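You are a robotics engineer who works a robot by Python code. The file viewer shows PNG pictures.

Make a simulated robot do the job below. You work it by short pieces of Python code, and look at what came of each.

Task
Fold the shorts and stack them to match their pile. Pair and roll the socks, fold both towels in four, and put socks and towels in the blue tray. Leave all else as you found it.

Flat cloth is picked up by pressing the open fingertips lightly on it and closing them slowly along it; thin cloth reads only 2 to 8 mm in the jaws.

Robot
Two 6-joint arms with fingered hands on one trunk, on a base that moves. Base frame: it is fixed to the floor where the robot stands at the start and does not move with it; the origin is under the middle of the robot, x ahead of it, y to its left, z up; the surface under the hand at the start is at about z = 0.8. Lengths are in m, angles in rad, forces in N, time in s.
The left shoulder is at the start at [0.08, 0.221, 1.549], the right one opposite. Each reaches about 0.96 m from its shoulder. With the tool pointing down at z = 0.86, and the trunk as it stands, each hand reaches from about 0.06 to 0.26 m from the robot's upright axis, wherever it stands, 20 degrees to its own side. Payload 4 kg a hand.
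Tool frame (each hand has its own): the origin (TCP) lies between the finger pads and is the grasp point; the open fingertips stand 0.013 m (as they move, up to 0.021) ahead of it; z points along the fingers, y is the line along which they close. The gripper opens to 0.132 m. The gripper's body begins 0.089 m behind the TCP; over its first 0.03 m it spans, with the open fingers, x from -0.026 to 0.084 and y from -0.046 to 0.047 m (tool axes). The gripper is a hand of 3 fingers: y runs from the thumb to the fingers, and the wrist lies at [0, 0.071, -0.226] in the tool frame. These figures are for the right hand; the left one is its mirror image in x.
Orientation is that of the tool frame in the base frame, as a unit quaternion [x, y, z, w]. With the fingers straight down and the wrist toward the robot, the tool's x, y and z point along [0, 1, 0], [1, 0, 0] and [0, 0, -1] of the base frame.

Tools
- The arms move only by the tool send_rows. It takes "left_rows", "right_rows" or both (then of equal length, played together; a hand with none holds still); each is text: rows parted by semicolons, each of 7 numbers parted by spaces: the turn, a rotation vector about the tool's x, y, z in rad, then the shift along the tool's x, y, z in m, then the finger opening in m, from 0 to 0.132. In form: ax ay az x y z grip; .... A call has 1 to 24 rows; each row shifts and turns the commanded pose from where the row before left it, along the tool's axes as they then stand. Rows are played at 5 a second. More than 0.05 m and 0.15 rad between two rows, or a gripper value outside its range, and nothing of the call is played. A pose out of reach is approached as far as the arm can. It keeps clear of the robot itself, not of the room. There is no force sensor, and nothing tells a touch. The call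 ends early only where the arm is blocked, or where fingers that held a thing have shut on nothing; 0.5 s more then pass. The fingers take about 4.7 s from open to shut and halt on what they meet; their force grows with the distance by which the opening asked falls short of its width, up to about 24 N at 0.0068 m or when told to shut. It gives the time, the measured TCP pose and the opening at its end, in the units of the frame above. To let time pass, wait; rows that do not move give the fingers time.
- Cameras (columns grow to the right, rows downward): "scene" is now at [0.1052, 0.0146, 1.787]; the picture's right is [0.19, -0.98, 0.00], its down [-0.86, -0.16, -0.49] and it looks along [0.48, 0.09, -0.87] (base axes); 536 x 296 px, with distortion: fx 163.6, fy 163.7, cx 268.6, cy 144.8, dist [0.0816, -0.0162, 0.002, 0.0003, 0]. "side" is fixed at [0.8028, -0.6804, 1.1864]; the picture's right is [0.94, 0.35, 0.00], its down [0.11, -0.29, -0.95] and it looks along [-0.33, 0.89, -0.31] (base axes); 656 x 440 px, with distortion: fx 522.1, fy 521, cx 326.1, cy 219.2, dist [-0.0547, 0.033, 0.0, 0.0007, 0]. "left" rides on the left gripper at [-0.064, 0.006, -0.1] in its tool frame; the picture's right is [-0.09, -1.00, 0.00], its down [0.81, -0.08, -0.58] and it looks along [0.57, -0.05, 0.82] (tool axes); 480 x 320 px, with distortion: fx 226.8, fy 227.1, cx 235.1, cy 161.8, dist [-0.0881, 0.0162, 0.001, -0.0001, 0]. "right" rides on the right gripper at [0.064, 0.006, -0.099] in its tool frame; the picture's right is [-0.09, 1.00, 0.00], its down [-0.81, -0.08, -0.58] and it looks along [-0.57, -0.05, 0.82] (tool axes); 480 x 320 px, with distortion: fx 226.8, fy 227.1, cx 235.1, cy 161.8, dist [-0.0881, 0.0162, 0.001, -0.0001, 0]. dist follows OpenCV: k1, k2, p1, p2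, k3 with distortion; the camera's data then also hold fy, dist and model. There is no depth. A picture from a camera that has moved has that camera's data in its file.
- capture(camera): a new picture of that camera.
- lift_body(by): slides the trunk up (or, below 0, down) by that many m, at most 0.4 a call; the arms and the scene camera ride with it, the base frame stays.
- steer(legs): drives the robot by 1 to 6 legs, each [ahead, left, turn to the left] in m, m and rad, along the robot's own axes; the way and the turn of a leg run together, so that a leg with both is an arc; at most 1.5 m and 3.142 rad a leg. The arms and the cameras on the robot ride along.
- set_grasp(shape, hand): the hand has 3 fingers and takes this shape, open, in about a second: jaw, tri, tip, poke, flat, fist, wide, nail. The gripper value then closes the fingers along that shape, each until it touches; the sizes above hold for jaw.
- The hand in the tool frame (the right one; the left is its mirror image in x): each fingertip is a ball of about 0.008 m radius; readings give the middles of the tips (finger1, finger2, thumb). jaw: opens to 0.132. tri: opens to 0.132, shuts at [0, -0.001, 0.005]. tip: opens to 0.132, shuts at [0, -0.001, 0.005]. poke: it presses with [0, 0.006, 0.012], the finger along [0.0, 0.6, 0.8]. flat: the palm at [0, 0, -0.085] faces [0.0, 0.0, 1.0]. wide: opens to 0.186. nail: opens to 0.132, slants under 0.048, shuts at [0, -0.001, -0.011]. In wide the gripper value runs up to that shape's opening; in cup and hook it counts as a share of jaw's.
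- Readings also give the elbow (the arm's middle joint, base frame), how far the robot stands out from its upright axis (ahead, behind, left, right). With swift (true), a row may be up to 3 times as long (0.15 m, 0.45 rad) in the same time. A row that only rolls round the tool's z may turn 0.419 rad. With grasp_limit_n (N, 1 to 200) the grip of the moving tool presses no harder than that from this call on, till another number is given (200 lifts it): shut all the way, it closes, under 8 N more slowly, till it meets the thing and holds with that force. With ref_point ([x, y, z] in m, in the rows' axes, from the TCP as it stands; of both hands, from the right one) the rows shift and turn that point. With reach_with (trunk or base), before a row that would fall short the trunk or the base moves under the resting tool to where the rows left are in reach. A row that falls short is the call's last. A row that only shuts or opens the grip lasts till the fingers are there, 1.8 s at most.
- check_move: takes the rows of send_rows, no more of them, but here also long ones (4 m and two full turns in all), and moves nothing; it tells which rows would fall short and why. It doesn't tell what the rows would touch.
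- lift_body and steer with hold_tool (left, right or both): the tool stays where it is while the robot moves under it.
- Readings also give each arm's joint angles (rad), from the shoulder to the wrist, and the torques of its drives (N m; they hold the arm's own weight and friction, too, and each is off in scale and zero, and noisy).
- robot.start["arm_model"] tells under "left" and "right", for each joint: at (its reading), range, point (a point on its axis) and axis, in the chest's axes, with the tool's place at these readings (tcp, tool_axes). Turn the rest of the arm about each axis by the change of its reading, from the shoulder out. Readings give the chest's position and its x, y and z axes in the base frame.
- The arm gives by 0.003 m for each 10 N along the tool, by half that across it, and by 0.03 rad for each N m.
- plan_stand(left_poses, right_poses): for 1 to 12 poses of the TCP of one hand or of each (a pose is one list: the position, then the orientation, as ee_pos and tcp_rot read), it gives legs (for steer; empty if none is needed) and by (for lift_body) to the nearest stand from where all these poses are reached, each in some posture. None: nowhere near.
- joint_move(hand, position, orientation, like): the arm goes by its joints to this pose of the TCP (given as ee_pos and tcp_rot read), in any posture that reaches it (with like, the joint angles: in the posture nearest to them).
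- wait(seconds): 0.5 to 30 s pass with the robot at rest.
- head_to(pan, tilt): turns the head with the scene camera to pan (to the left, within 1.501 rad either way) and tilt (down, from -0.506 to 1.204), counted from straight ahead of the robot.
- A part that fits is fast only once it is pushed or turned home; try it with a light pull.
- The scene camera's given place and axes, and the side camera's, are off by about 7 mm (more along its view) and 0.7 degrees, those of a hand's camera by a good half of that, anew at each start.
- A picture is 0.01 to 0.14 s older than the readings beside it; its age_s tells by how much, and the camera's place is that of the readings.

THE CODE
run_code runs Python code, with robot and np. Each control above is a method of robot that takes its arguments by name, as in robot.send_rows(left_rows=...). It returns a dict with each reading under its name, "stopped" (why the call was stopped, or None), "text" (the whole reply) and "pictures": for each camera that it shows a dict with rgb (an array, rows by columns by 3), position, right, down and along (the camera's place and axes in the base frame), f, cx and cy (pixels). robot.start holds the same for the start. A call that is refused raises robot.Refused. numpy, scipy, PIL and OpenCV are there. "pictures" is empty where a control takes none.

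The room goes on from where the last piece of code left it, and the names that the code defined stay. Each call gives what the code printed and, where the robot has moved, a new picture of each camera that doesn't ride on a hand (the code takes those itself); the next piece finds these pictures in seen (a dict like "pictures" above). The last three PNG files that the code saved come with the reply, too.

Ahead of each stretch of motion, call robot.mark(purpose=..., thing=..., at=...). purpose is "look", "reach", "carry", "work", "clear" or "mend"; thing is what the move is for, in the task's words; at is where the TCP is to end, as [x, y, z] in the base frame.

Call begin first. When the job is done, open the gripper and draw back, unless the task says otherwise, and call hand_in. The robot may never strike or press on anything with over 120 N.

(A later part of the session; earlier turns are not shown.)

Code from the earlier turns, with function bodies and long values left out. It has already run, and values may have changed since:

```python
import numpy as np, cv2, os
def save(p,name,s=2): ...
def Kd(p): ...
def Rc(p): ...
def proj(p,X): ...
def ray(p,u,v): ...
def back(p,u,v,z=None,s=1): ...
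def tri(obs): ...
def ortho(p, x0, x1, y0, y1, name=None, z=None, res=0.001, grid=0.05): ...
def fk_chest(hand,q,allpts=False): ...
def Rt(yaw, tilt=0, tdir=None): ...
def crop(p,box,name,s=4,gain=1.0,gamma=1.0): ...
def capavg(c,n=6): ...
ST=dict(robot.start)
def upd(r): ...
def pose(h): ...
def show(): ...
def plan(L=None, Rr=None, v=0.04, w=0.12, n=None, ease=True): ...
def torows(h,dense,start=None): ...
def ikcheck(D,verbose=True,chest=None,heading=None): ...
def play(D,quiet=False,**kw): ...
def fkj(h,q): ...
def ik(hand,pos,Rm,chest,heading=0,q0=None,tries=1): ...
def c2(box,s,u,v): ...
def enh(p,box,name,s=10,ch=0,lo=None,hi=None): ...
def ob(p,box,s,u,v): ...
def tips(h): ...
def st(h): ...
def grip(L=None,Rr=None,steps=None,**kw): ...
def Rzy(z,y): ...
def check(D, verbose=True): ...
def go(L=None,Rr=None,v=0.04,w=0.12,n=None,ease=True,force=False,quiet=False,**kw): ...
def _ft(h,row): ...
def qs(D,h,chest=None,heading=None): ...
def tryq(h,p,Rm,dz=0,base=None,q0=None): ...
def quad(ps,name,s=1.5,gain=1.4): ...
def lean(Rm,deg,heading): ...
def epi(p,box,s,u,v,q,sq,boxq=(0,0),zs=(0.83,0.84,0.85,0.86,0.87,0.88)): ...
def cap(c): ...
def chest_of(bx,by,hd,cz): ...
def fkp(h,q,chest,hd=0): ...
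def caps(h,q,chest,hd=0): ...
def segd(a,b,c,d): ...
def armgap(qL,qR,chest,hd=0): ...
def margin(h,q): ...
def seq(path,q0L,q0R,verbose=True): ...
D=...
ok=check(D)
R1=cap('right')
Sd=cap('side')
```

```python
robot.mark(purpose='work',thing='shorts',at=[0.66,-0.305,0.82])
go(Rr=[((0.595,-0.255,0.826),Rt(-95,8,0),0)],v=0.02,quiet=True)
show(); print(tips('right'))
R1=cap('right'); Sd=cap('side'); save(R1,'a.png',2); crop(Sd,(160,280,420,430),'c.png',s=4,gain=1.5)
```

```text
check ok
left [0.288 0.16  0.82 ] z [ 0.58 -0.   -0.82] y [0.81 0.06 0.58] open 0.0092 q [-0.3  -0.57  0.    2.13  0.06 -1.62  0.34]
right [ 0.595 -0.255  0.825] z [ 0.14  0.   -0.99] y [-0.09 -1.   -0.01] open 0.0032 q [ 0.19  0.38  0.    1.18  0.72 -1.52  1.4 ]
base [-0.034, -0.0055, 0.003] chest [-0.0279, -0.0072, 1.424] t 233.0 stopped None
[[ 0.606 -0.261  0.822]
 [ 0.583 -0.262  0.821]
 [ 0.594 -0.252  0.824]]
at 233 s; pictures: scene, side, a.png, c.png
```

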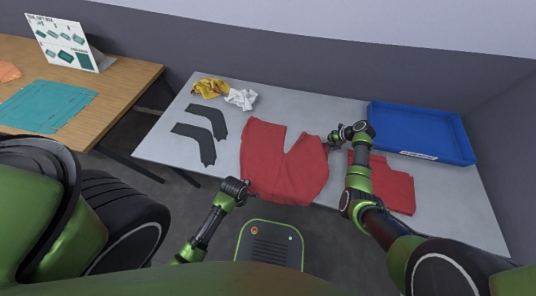

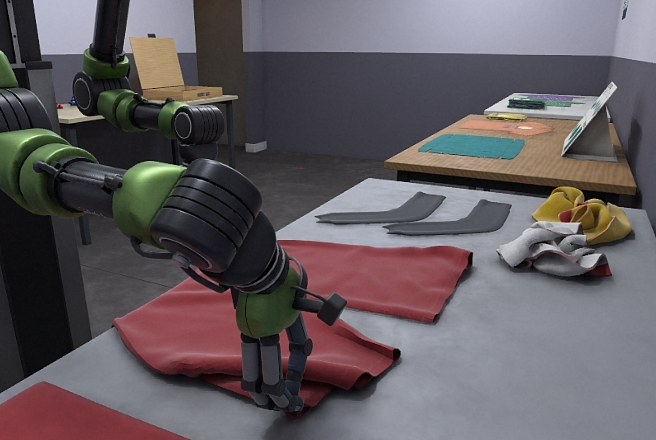

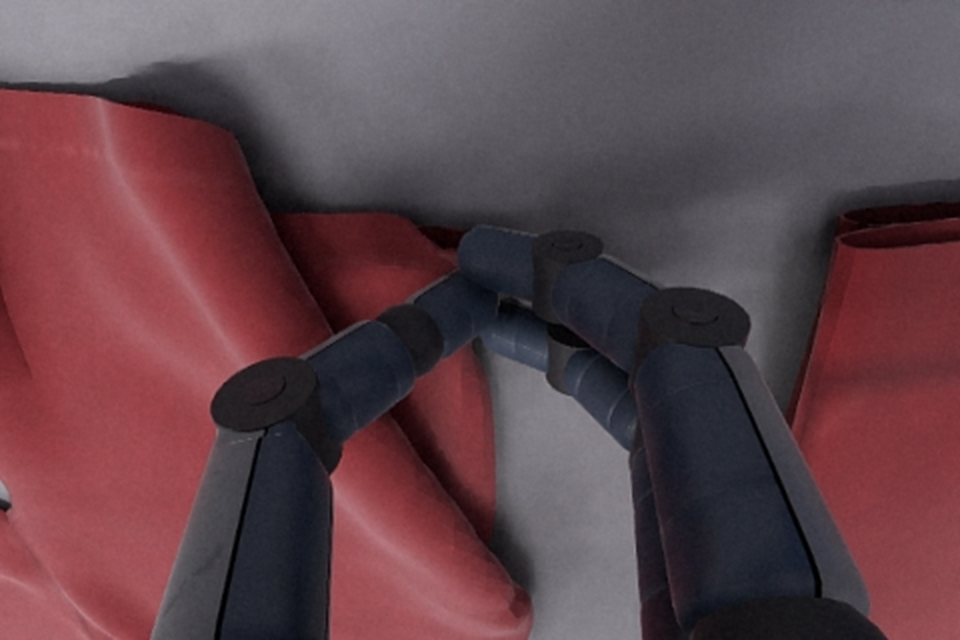

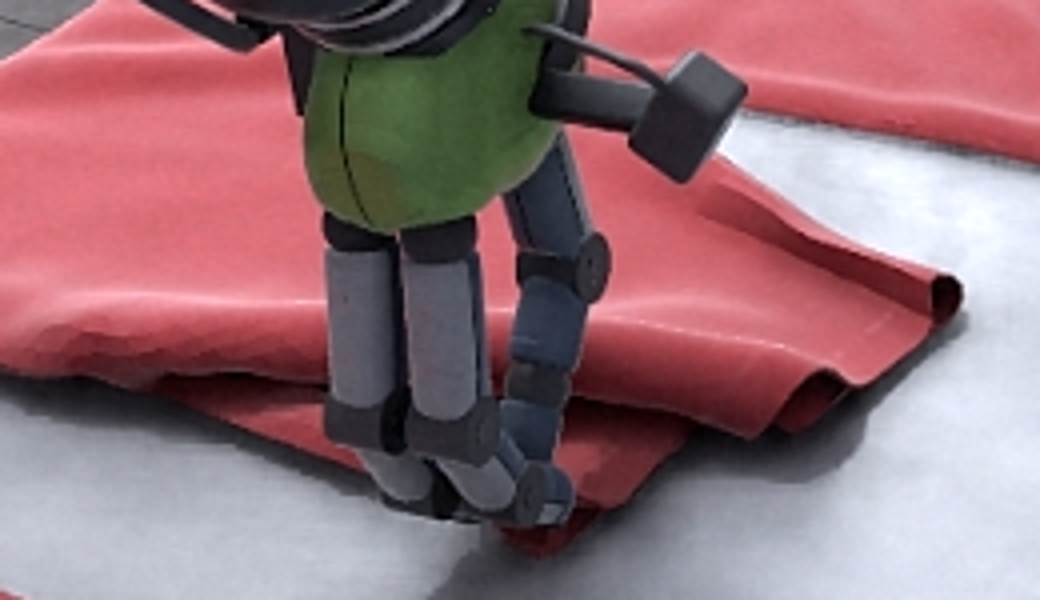

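```python
go(Rr=[((0.63,-0.288,0.836),Rt(-97,10,0),0),((0.662,-0.308,0.824),Rt(-100,13,0),0)],v=0.02,quiet=True)
show()
S1=capavg('scene',4); R1=cap('right'); Sd=cap('side')
ortho(S1,0.15,0.85,-0.45,0.35,'a.png',z=0.806); save(R1,'b.png',2); crop(Sd,(60,180,490,440),'c.png',s=3,gain=1.5)
```

```text
check ok
STOPPED stopped in row 6 (right hand): the held thing left the tool; the commanded pose is now the measured one
time_s: 234.7
left_ee_pos: [0.2879, 0.1596, 0.8196]
left_tcp_rot: [0.654, 0.693, 0.209, 0.221]
left_opening: 0.0092
left_shape: jaw
left_fingertips: [[-0.0118, 0.0074, 0.0029], [0.0124, 0.0088, 0.0027], [0.0005, -0.0045, -0.0006]]
left_joint angles: [-0.295, -0.572, 0.0, 2.128, 0.058, -1.618, 0.34]
left_joint torques: [-0.94, -4.28, 0.87, 9.3, -0.19, -0.02, -0.17]
left_elbow: [-0.114, 0.264, 1.088]
right_ee_pos: [0.6557, -0.3047, 0.8271]
right_tcp_rot: [0.991, -0.079, 0.106, -0.009]
right_opening: 0.0
right_shape: jaw
right_fingertips: [[0.0116, 0.0038, 0.0049], [-0.0111, 0.0065, 0.0039], [-0.
left [0.288 0.16  0.82 ] z [ 0.58  0.   -0.82] y [0.81 0.06 0.58] open 0.0092 q [-0.3  -0.57  0.    2.13  0.06 -1.62  0.34]
right [ 0.656 -0.305  0.827] z [ 0.21  0.   -0.98] y [-0.15 -0.99 -0.03] open 0.0 q [ 0.26  0.55  0.    0.9   0.76 -1.4   1.27]
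base [-0.034, -0.0055, 0.003] chest [-0.0273, -0.0076, 1.424] t 234.7 stopped stopped in row 6 (right hand): the held thing left the tool; the commanded pose is now the measured one
at 235 s; pictures: scene, side, a.png, b.png, c.png
```

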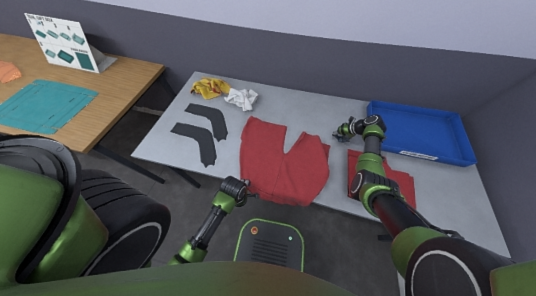

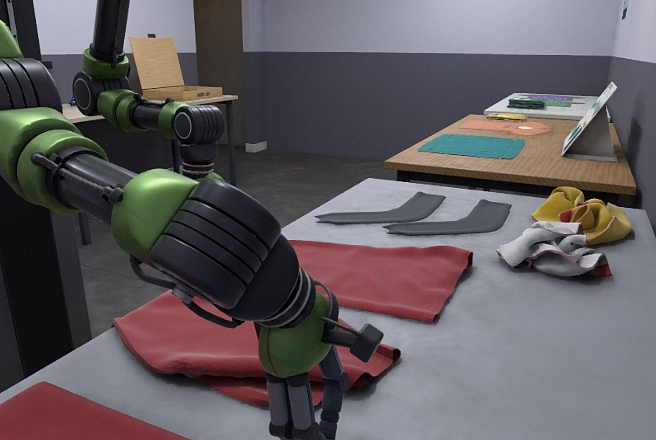

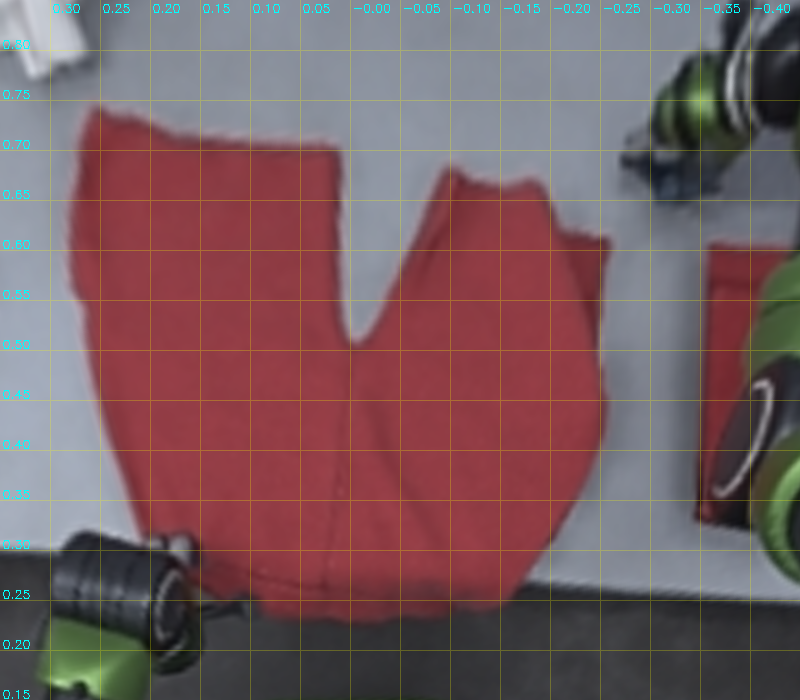

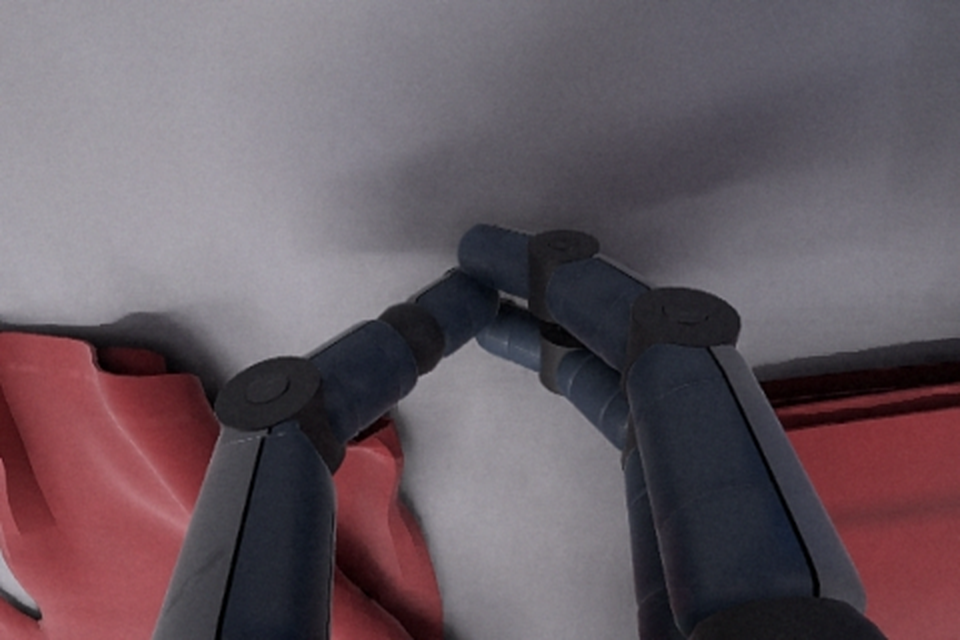

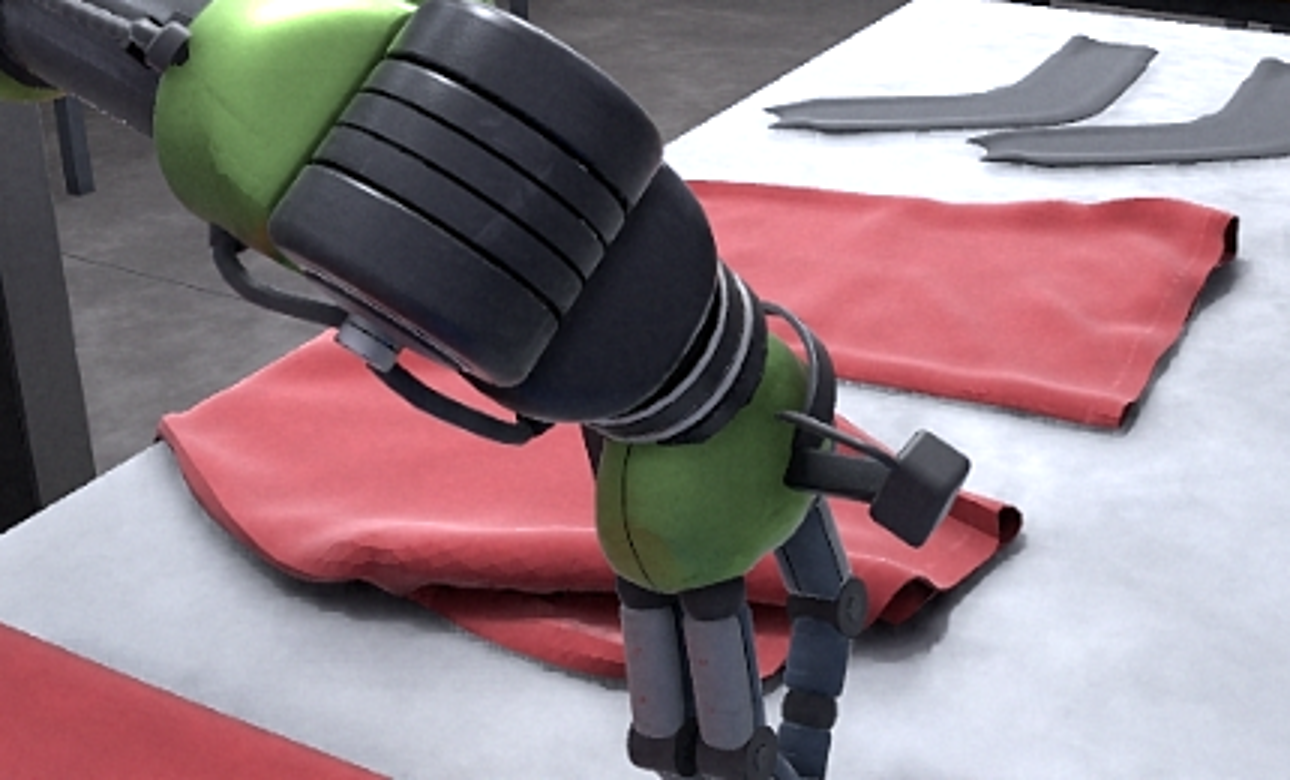

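```python
robot.mark(purpose='mend',thing='shorts',at=[0.59,-0.25,0.814])
go(Rr=[((0.63,-0.285,0.855),Rt(-98,10,0),0.02),((0.595,-0.262,0.856),Rt(-96,8,0),0.04)],v=0.025,quiet=True)
R1=cap('right'); Sd=cap('side')
ortho(R1,0.46,0.70,-0.34,-0.1,'b.png',z=0.806,res=0.0003,grid=0.02); crop(Sd,(160,280,420,440),'c.png',s=4,gain=1.5); save(R1,'a.png',2)
```

```text
check ok
at 236 s; pictures: scene, side, b.png, c.png, a.png
```

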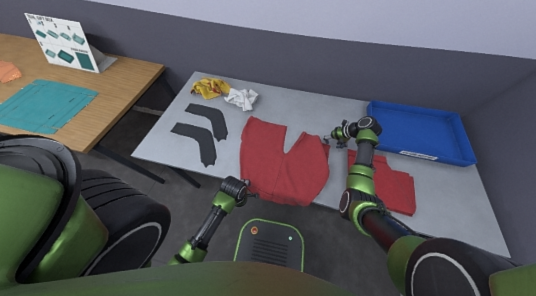

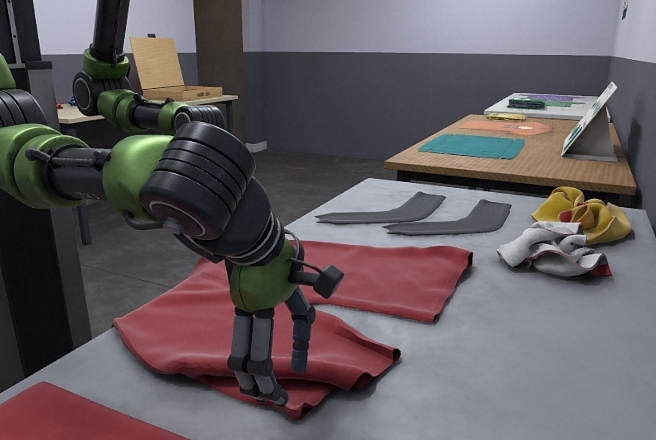

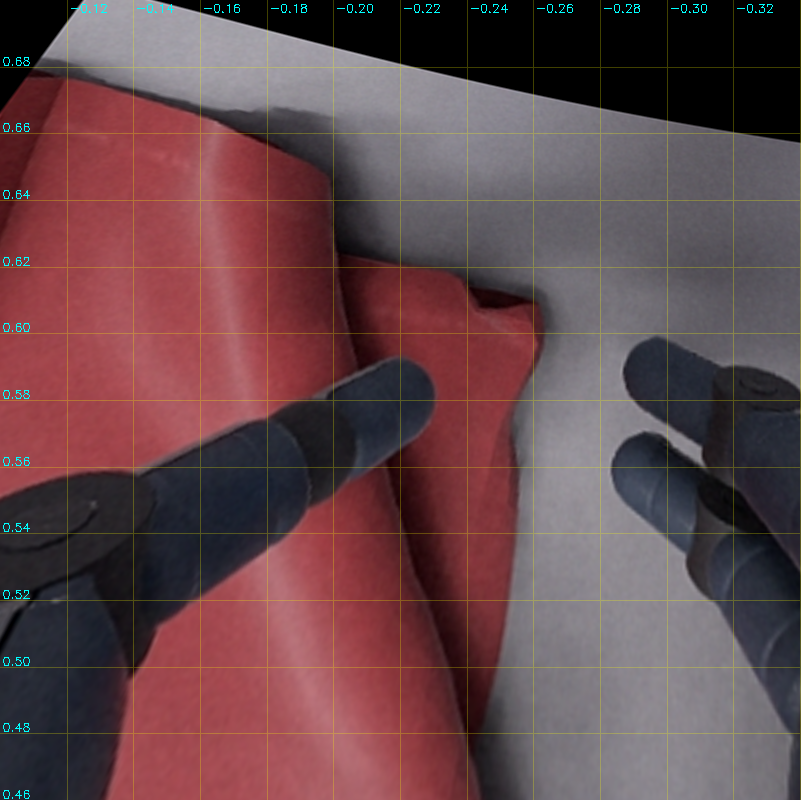

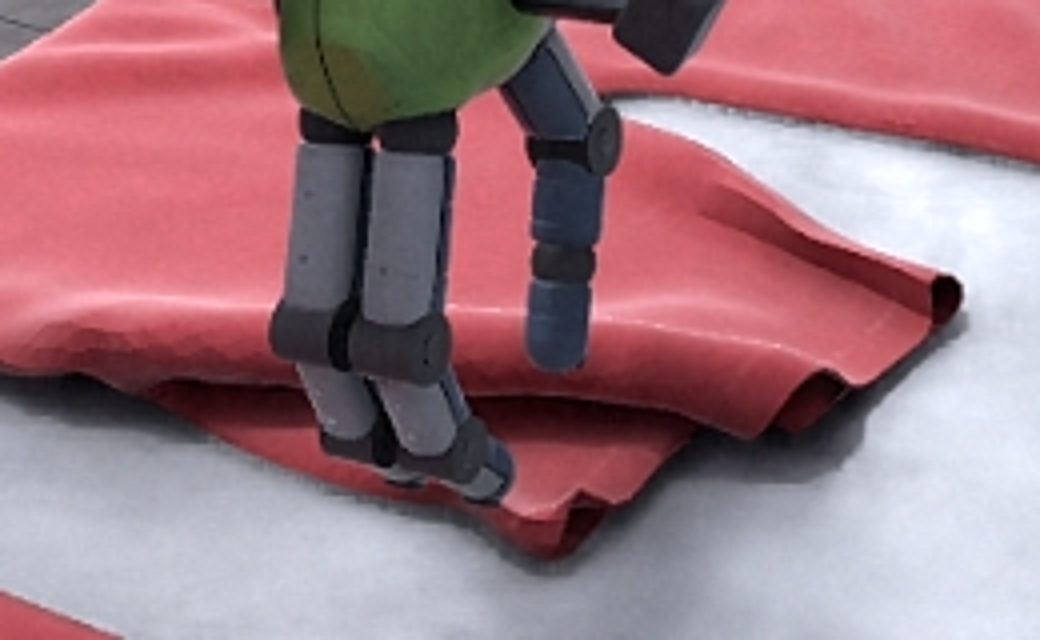

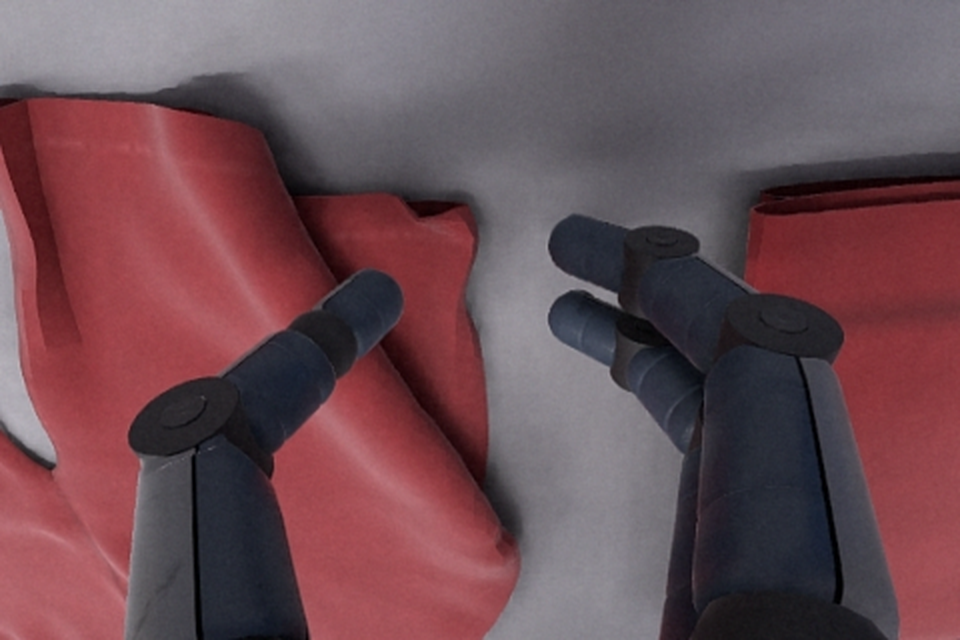

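```python
go(Rr=[((0.587,-0.254,0.828),Rt(-95,4,0),0.044),((0.586,-0.24,0.819),Rt(-95,3,0),0.044),((0.586,-0.238,0.8125),Rt(-95,3,0),0.044)],v=0.015,quiet=True)
show(); print(tips('right'))
grip(Rr=[0.03,0.016,0])
show(); print(tips('right'))
R1=cap('right'); Sd=cap('side'); save(R1,'a.png',2); crop(Sd,(160,280,420,430),'c.png',s=4,gain=1.5)
```

```text
check ok
left [0.287 0.16  0.82 ] z [ 0.58 -0.   -0.82] y [0.81 0.06 0.58] open 0.0092 q [-0.3  -0.57  0.    2.13  0.06 -1.62  0.34]
right [ 0.586 -0.238  0.815] z [ 0.05 -0.   -1.  ] y [-0.09 -1.   -0.  ] open 0.0436 q [ 0.15  0.41  0.    1.11  0.7  -1.54  1.46]
base [-0.034, -0.0055, 0.003] chest [-0.0288, -0.0072, 1.4241] t 237.7 stopped None
[[ 0.596 -0.269  0.81 ]
 [ 0.572 -0.268  0.81 ]
 [ 0.589 -0.208  0.811]]
left [0.287 0.16  0.82 ] z [ 0.58 -0.   -0.82] y [0.81 0.06 0.58] open 0.0092 q [-0.3  -0.57  0.    2.13  0.06 -1.62  0.34]
right [ 0.586 -0.237  0.814] z [ 0.05 -0.   -1.  ] y [-0.09 -1.   -0.  ] open 0.0144 q [ 0.15  0.41  0.    1.11  0.7  -1.53  1.46]
base [-0.034, -0.0055, 0.003] chest [-0.0283, -0.0072, 1.424] t 239.4 stopped None
[[ 0.598 -0.247  0.812]
 [ 0.574 -0.246  0.812]
 [ 0.587 -0.231  0.815]]
at 239 s; pictures: scene, side, a.png, c.png
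```

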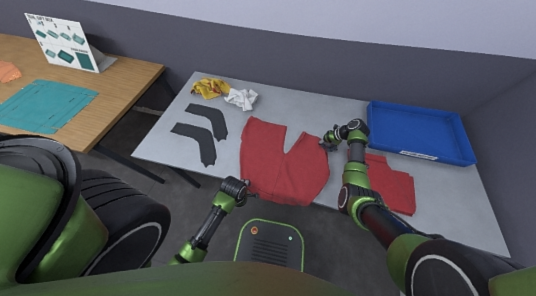

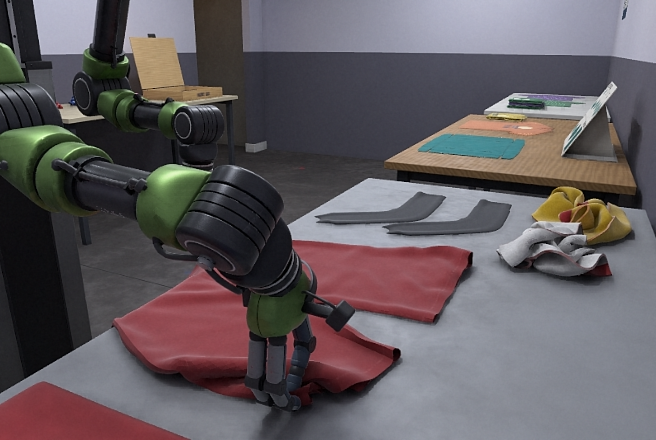

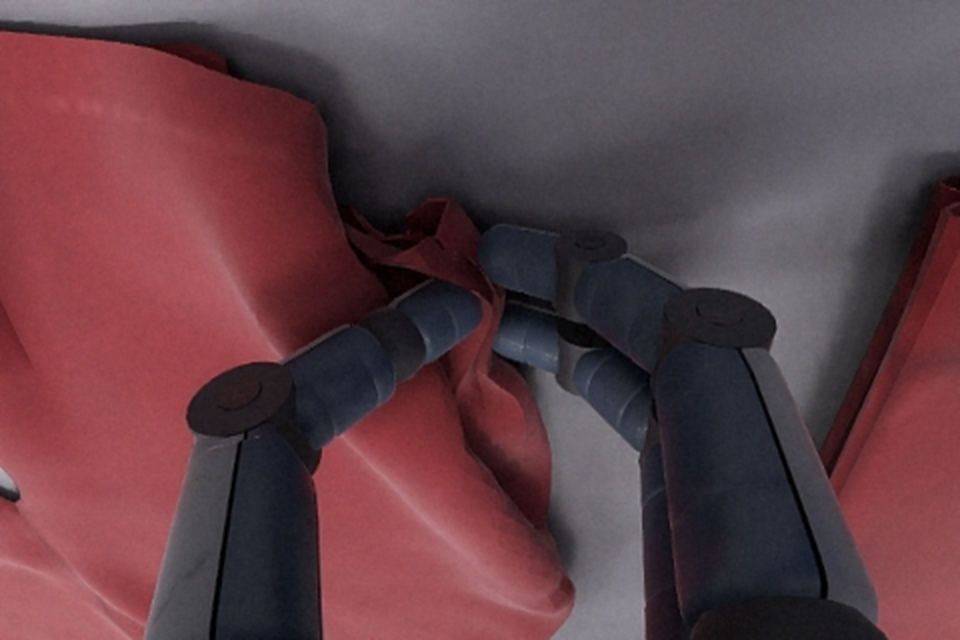

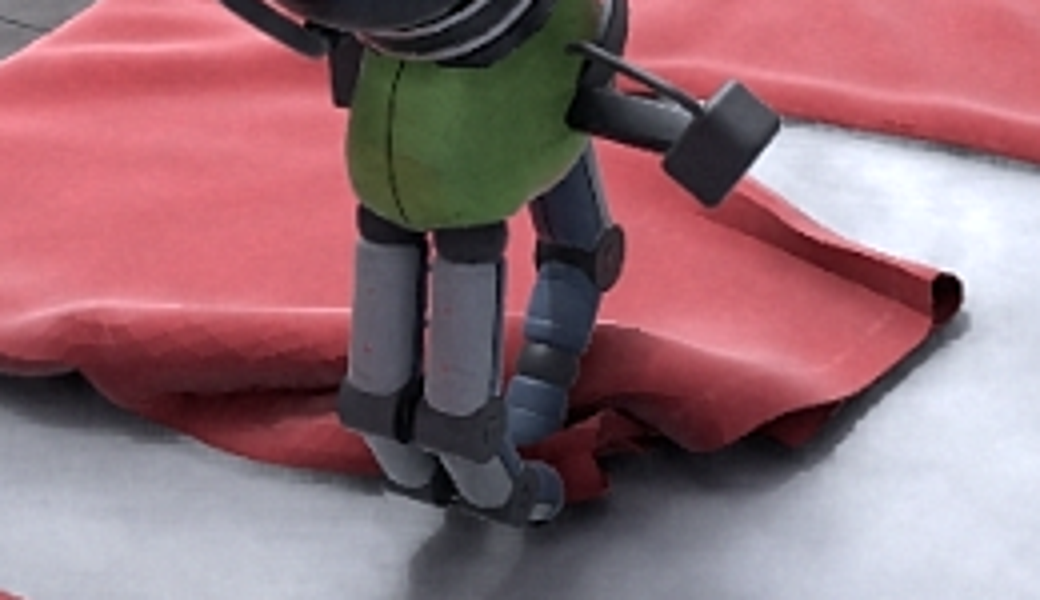

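```python
robot.mark(purpose='work',thing='shorts',at=[0.66,-0.3,0.825])
go(Rr=[((0.605,-0.262,0.838),Rt(-95,6,0),0),((0.635,-0.29,0.842),Rt(-97,10,0),0),((0.658,-0.30,0.828),Rt(-100,13,0),0)],v=0.02,quiet=True)
show()
S1=capavg('scene',4); R1=cap('right'); Sd=cap('side')
ortho(S1,0.15,0.85,-0.45,0.35,'a.png',z=0.806); save(R1,'b.png',2); crop(Sd,(60,180,490,440),'c.png',s=3,gain=1.5)
```

```text
check ok
left [0.288 0.159 0.82 ] z [ 0.58 -0.   -0.82] y [0.81 0.06 0.58] open 0.0092 q [-0.3  -0.57  0.    2.13  0.06 -1.62  0.34]
right [ 0.657 -0.3    0.826] z [ 0.23 -0.   -0.97] y [-0.17 -0.99 -0.04] open 0.0104 q [ 0.26  0.54  0.    0.91  0.77 -1.37  1.28]
base [-0.034, -0.0055, 0.003] chest [-0.0275, -0.0074, 1.424] t 241.4 stopped None
at 241 s; pictures: scene, side, a.png, b.png, c.png
```

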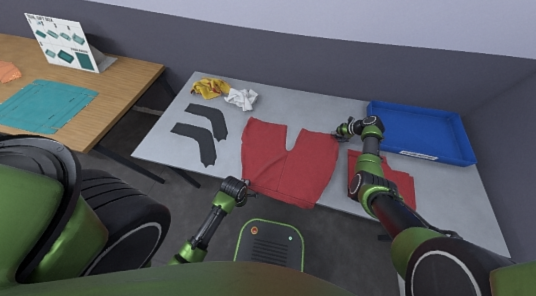

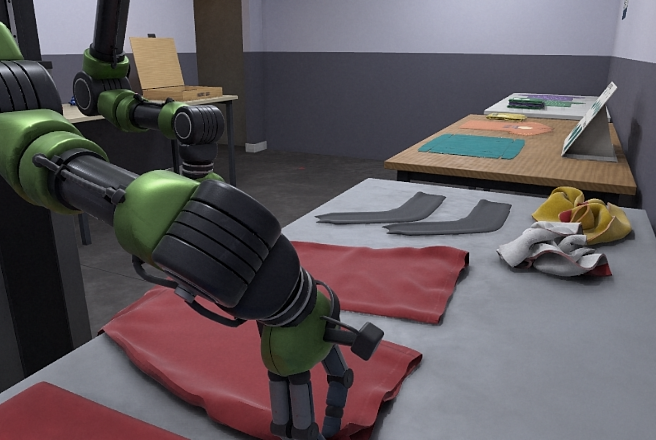

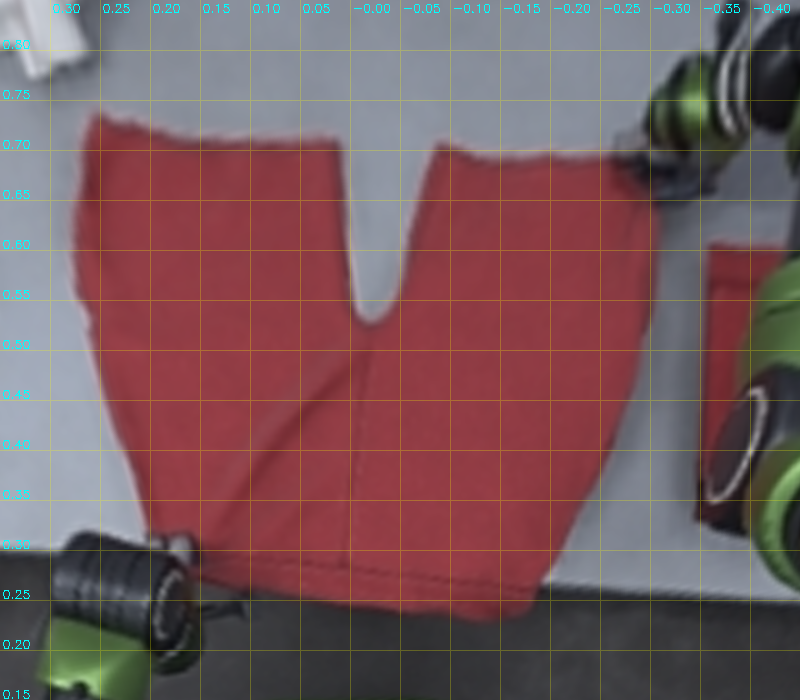

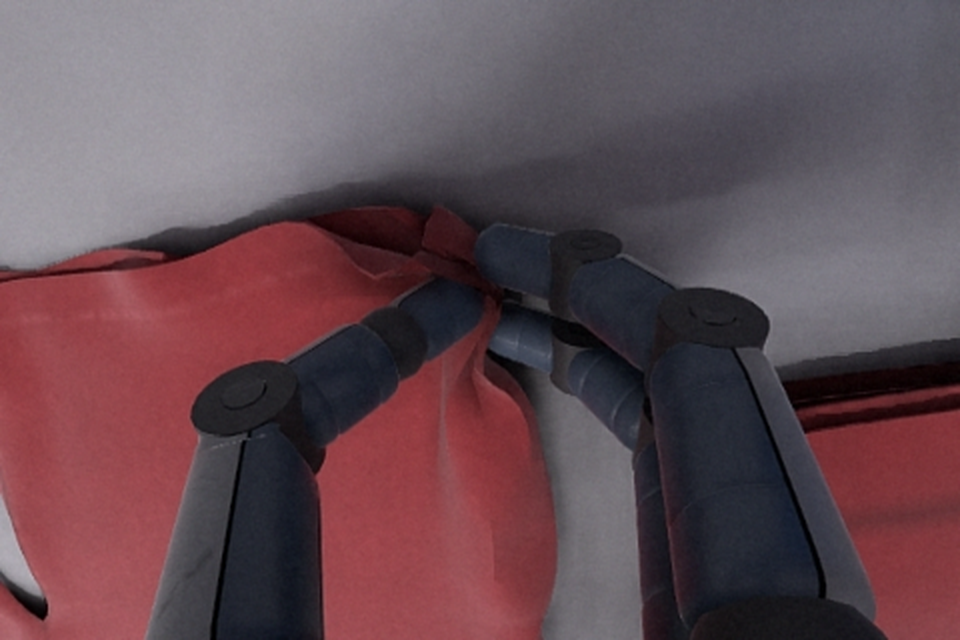

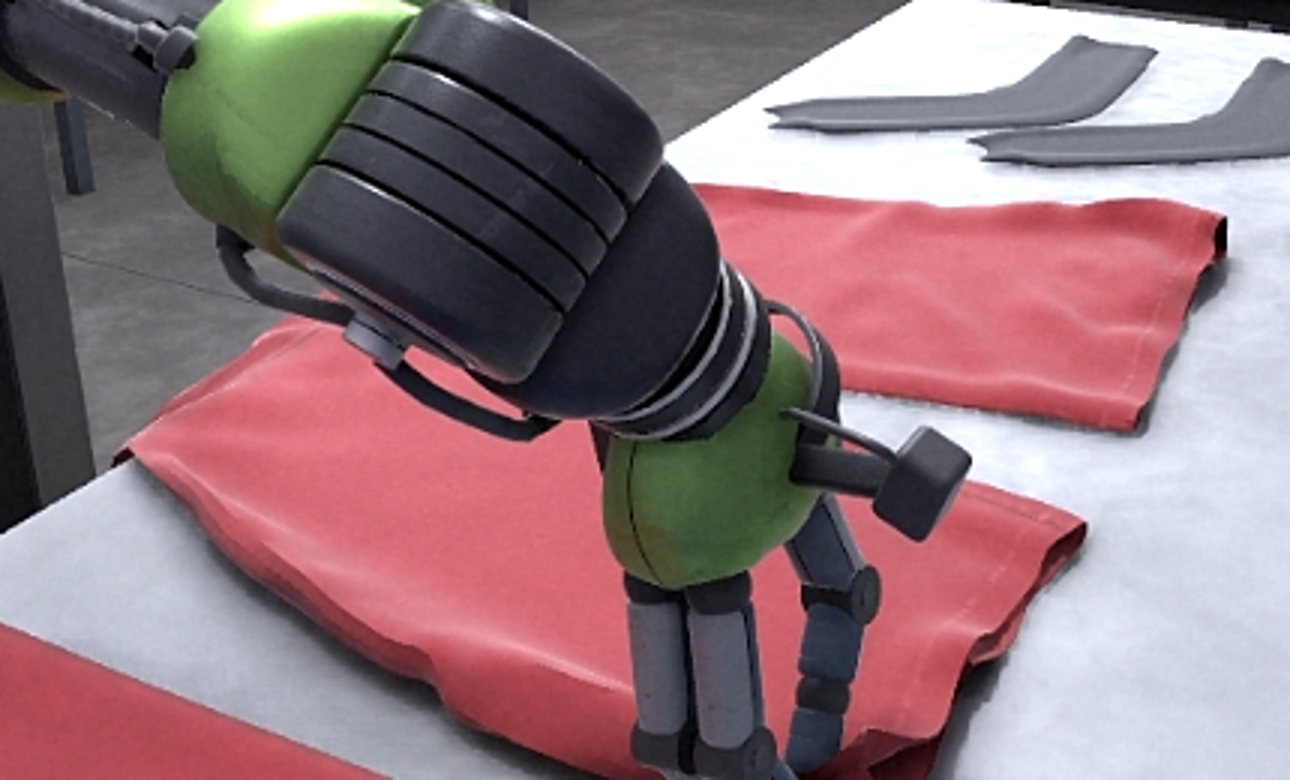

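```python
robot.mark(purpose='clear',thing='shorts',at=[0.62,-0.2,0.93])
go(Rr=[((0.659,-0.303,0.818),Rt(-100,12,0),0)],v=0.02,quiet=True)
grip(Rr=[0.035])
robot.mark(purpose='reach',thing='shorts',at=[0.69,0.245,0.88])
go(Rr=[((0.659,-0.303,0.86),Rt(-100,13,0),0.04),((0.64,-0.22,0.92),Rt(-108,15,-10),0.04),((0.615,-0.09,0.92),Rt(-115,15,-20),0.04)],v=0.045,quiet=True)
S1=capavg('scene',4); Sd=cap('side')
ortho(S1,0.15,0.85,-0.45,0.35,'a.png',z=0.806); crop(Sd,(60,180,490,440),'c.png',s=3,gain=1.5)
# evaluate fold for a few stands
O=np.array([0.245,0.01]); U=np.array([0.994,-0.106]); V=np.array([0.106,0.994])
def W(u,v,z): p=O+U*u+V*v; return (p[0],p[1],z)
for hd,b0,b1,cz in [(22,(0.04,0.05),(0.0,-0.40),1.424),(22,(0.03,0.04),(0.0,-0.33),1.424)]:
    print(hd)
    path=[]
    for a in [0,30,60,90,120,150,180]:
        s=(1-np.cos(np.radians(a)))/2; b=np.array(b0)+(np.array(b1)-b0)*s
        c_,s_=np.cos(np.radians(a)),np.sin(np.radians(a))
        path.append(((b[0],b[1],hd),cz,W(0.027,0.152*c_,0.82+0.12*s_),Rt(-a*0.85,38,-3),W(0.425,0.265*c_,0.82+0.2*s_),Rt(-95,17,0)))
    seq(path,np.array(ST['left_joint angles']),np.array(ST['right_joint angles']))
```

```text
check ok
check ok
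22
L [-1.   -0.47  2.06  0.05 -1.6   0.61] e0.000 el [0.   0.33] | R [-0.2   0.36  1.16  0.5  -0.9   1.95] e0.000 el [ 0.24 -0.19] gap 0.128
L [-1.09 -0.45  2.21 -0.21 -1.91  0.29] e0.000 el [0.02 0.33] | R [-0.2   0.35  1.47  0.43 -1.17  2.1 ] e0.000 el [ 0.24 -0.19] gap 0.111
L [-1.13 -0.47  2.32 -0.52 -2.01 -0.17] e0.004 el [0.02 0.34] | R [-0.18  0.37  1.66  0.41 -1.37  2.17] e0.000 el [ 0.24 -0.19] gap 0.124
L [-1.11 -0.56  2.37 -0.8  -1.87 -0.6 ] e0.000 el [0.   0.37] | R [-0.15  0.36  1.75  0.43 -1.46  2.18] e0.000 el [ 0.24 -0.2 ] gap 0.159
L [-1.02 -0.7   2.33 -0.99 -1.49 -0.88] e0.000 el [-0.04  0.4 ] | R [-0.12  0.3   1.76  0.45 -1.43  2.13] e0.000 el [ 0.22 -0.2 ] gap 0.205
L [-0.81 -0.78  2.17 -1.21 -0.96 -1.05] e0.000 el [-0.09  0.39] | R [-0.09  0.22  1.65  0.48 -1.27  2.03] e0.000 el [ 0.2  -0.21] gap 0.253
L [-0.46 -0.76  1.94 -1.86 -0.37 -0.84] e0.000 el [-0.13  0.32] | R [-0.08  0.2   1.39  0.55 -1.02  1.86] e0.000 el [ 0.19 -0.21] gap 0.289
22
L [-0.93 -0.46  2.05  0.05 -1.61  0.54] e0.000 el [-0.    0.33] | R [-0.21  0.41  1.09  0.51 -0.88  1.94] e0.000 el [ 0.25 -0.18] gap 0.132
L [-1.05 -0.43  2.2  -0.21 -1.9   0.25] e0.000 el [0.01 0.33] | R [-0.19  0.38  1.43  0.43 -1.16  2.09] e0.000 el [ 0.25 -0.19] gap 0.111
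L [-1.14 -0.43  2.3  -0.52 -2.01 -0.16] e0.008 el [0.02 0.33] | R [-0.15  0.37  1.66  0.43 -1.38  2.15] e0.000 el [ 0.25 -0.2 ] gap 0.116
L [-1.21 -0.49  2.33 -0.81 -1.96 -0.56] e0.000 el [0.02 0.35] | R [-0.09  0.34  1.79  0.46 -1.5   2.14] e0.000 el [ 0.24 -0.21] gap 0.139
L [-1.25 -0.58  2.28 -1.   -1.72 -0.81] e0.000 el [0.02 0.39] | R [-0.02  0.26  1.83  0.5  -1.49  2.06] e0.000 el [ 0.21 -0.22] gap 0.172
L [-1.26 -0.66  2.13 -1.19 -1.4  -0.95] e0.000 el [0.01 0.41] | R [ 0.04  0.16  1.74  0.55 -1.35  1.92] e0.000 el [ 0.17 -0.23] gap 0.208
L [-1.2  -0.68  1.91 -1.45 -1.05 -1.  ] e0.000 el [0.   0.41] | R [ 0.06  0.12  1.49  0.61 -1.12  1.74] e0.000 el [ 0.16 -0.23] gap 0.247
at 246 s; pictures: scene, side, a.png, c.png
```

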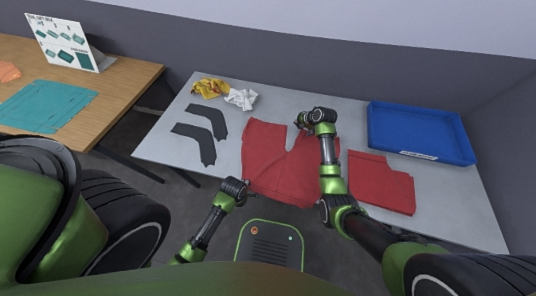

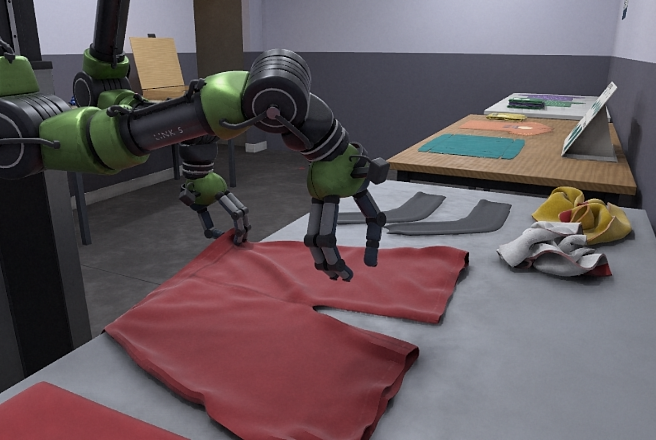

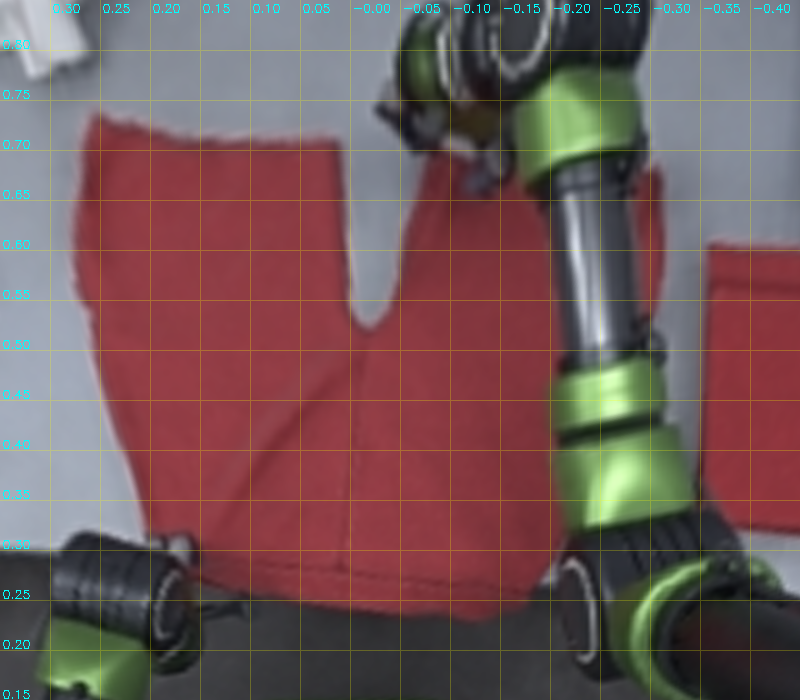

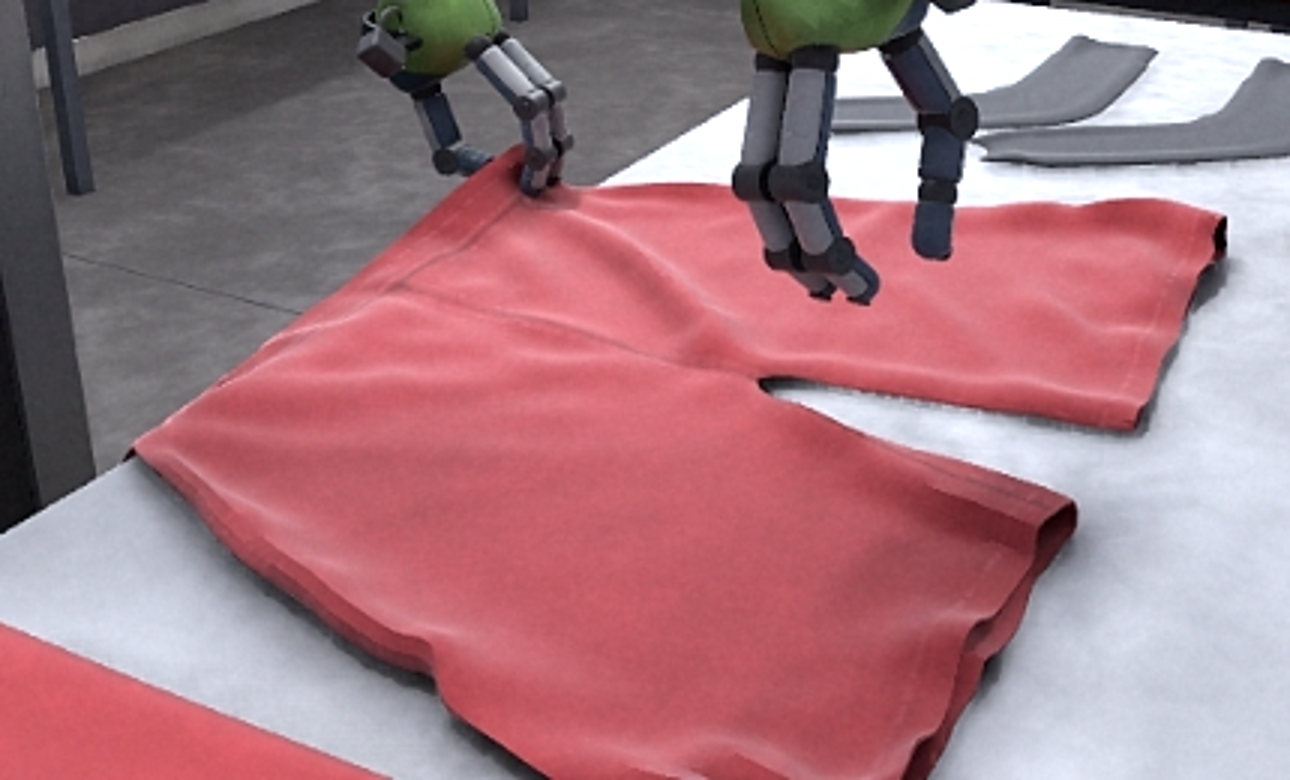

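```python
def leg_to(x,y,hd_deg):
    bx,by,h0=ST['robot x, y, heading']; dth=np.radians(hd_deg)-h0
    a=h0+dth/2; d=np.array([x-bx,y-by]); k=np.sinc(dth/2/np.pi)
    return [float((d[0]*np.cos(a)+d[1]*np.sin(a))/k),float((-d[0]*np.sin(a)+d[1]*np.cos(a))/k),float(dth)]
lg=leg_to(0.035,0.045,22); print(lg)
upd(robot.steer(legs=[lg],hold_tool='left')); show()
R1=cap('right'); S1=capavg('scene',4)
save(R1,'a.png',2); ortho(R1,0.55,0.8,0.1,0.35,'b.png',z=0.806,res=0.0004,grid=0.02); ortho(S1,0.15,0.85,-0.45,0.35,'c.png',z=0.806)
```

```text
[0.07789285554845164, 0.03651065692996651, 0.3809724354387525]
left [0.286 0.161 0.82 ] z [ 0.58  0.   -0.82] y [0.81 0.06 0.58] open 0.0092 q [-0.94 -0.45  0.    2.06  0.07 -1.66  0.61]
right [0.667 0.207 0.92 ] z [ 0.25  0.01 -0.97] y [-0.04 -1.   -0.02] open 0.04 q [-0.19  0.31  0.    1.55  0.46 -1.25  2.09]
base [0.0396, 0.046, 0.38] chest [0.04, 0.044, 1.424] t 250.3 stopped None
at 250 s; pictures: scene, side, a.png, b.png, c.png
```

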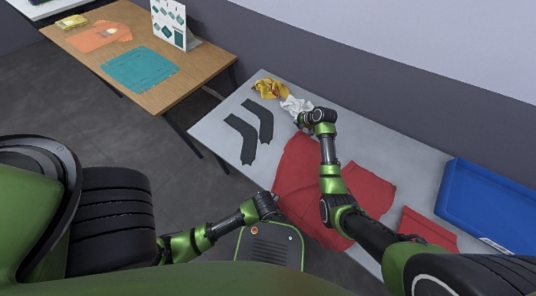

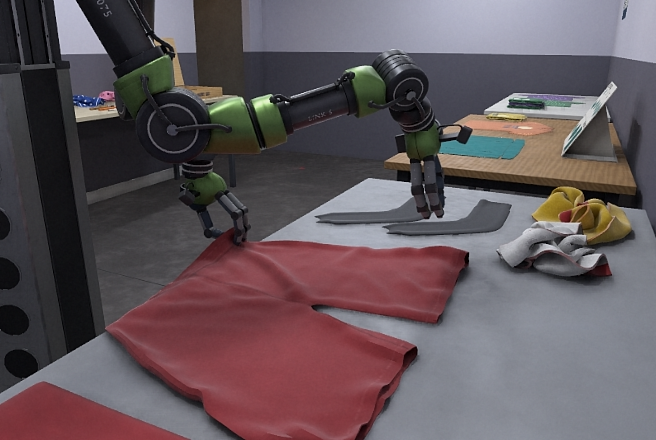

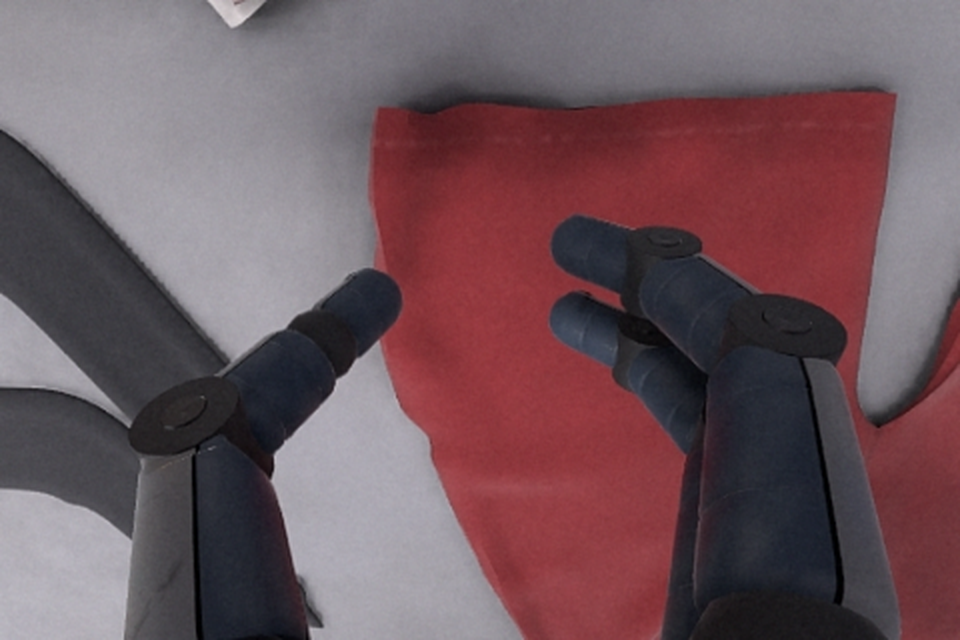

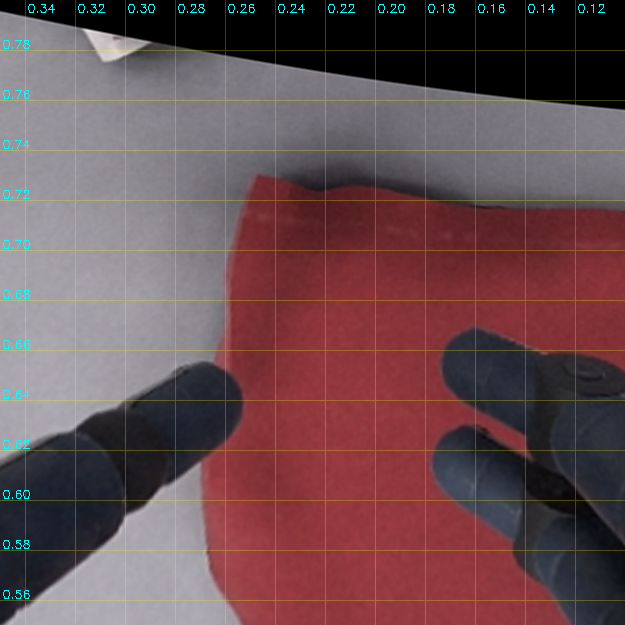

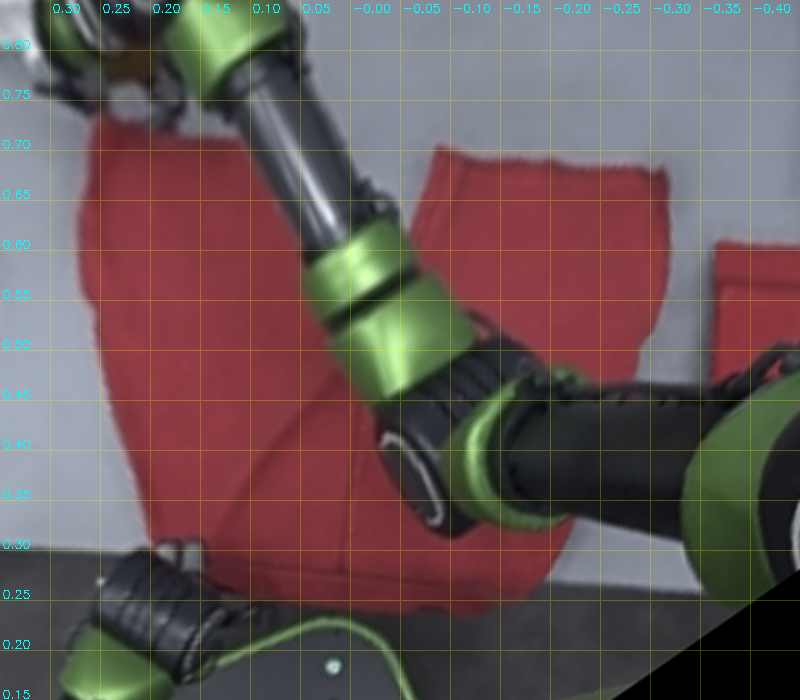

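```python
robot.mark(purpose='reach',thing='shorts',at=[0.69,0.246,0.814])
Rp=lean(Rt(-98,10,-8),4,-98)
print(Rp.T)
go(Rr=[((0.686,0.247,0.86),Rp,0.043),((0.69,0.247,0.8145),Rp,0.043)],v=0.025,quiet=True)
show(); print(tips('right'))
R1=cap('right'); save(R1,'a.png',2)
```

```text
[[ 0.977 -0.125  0.173]
 [-0.139 -0.988  0.07 ]
 [ 0.162 -0.092 -0.982]]
check ok
left [0.286 0.161 0.82 ] z [ 0.58  0.   -0.82] y [0.81 0.06 0.58] open 0.0092 q [-0.94 -0.45  0.    2.06  0.07 -1.66  0.61]
right [0.69  0.248 0.817] z [ 0.17 -0.09 -0.98] y [-0.14 -0.99  0.07] open 0.0428 q [-0.25  0.52  0.    0.95  0.42 -0.94  2.12]
base [0.0395, 0.046, 0.38] chest [0.0393, 0.0441, 1.4241] t 251.9 stopped None
[[0.699 0.217 0.816]
 [0.675 0.219 0.812]
 [0.695 0.278 0.811]]
at 252 s; pictures: scene, side, a.png
```

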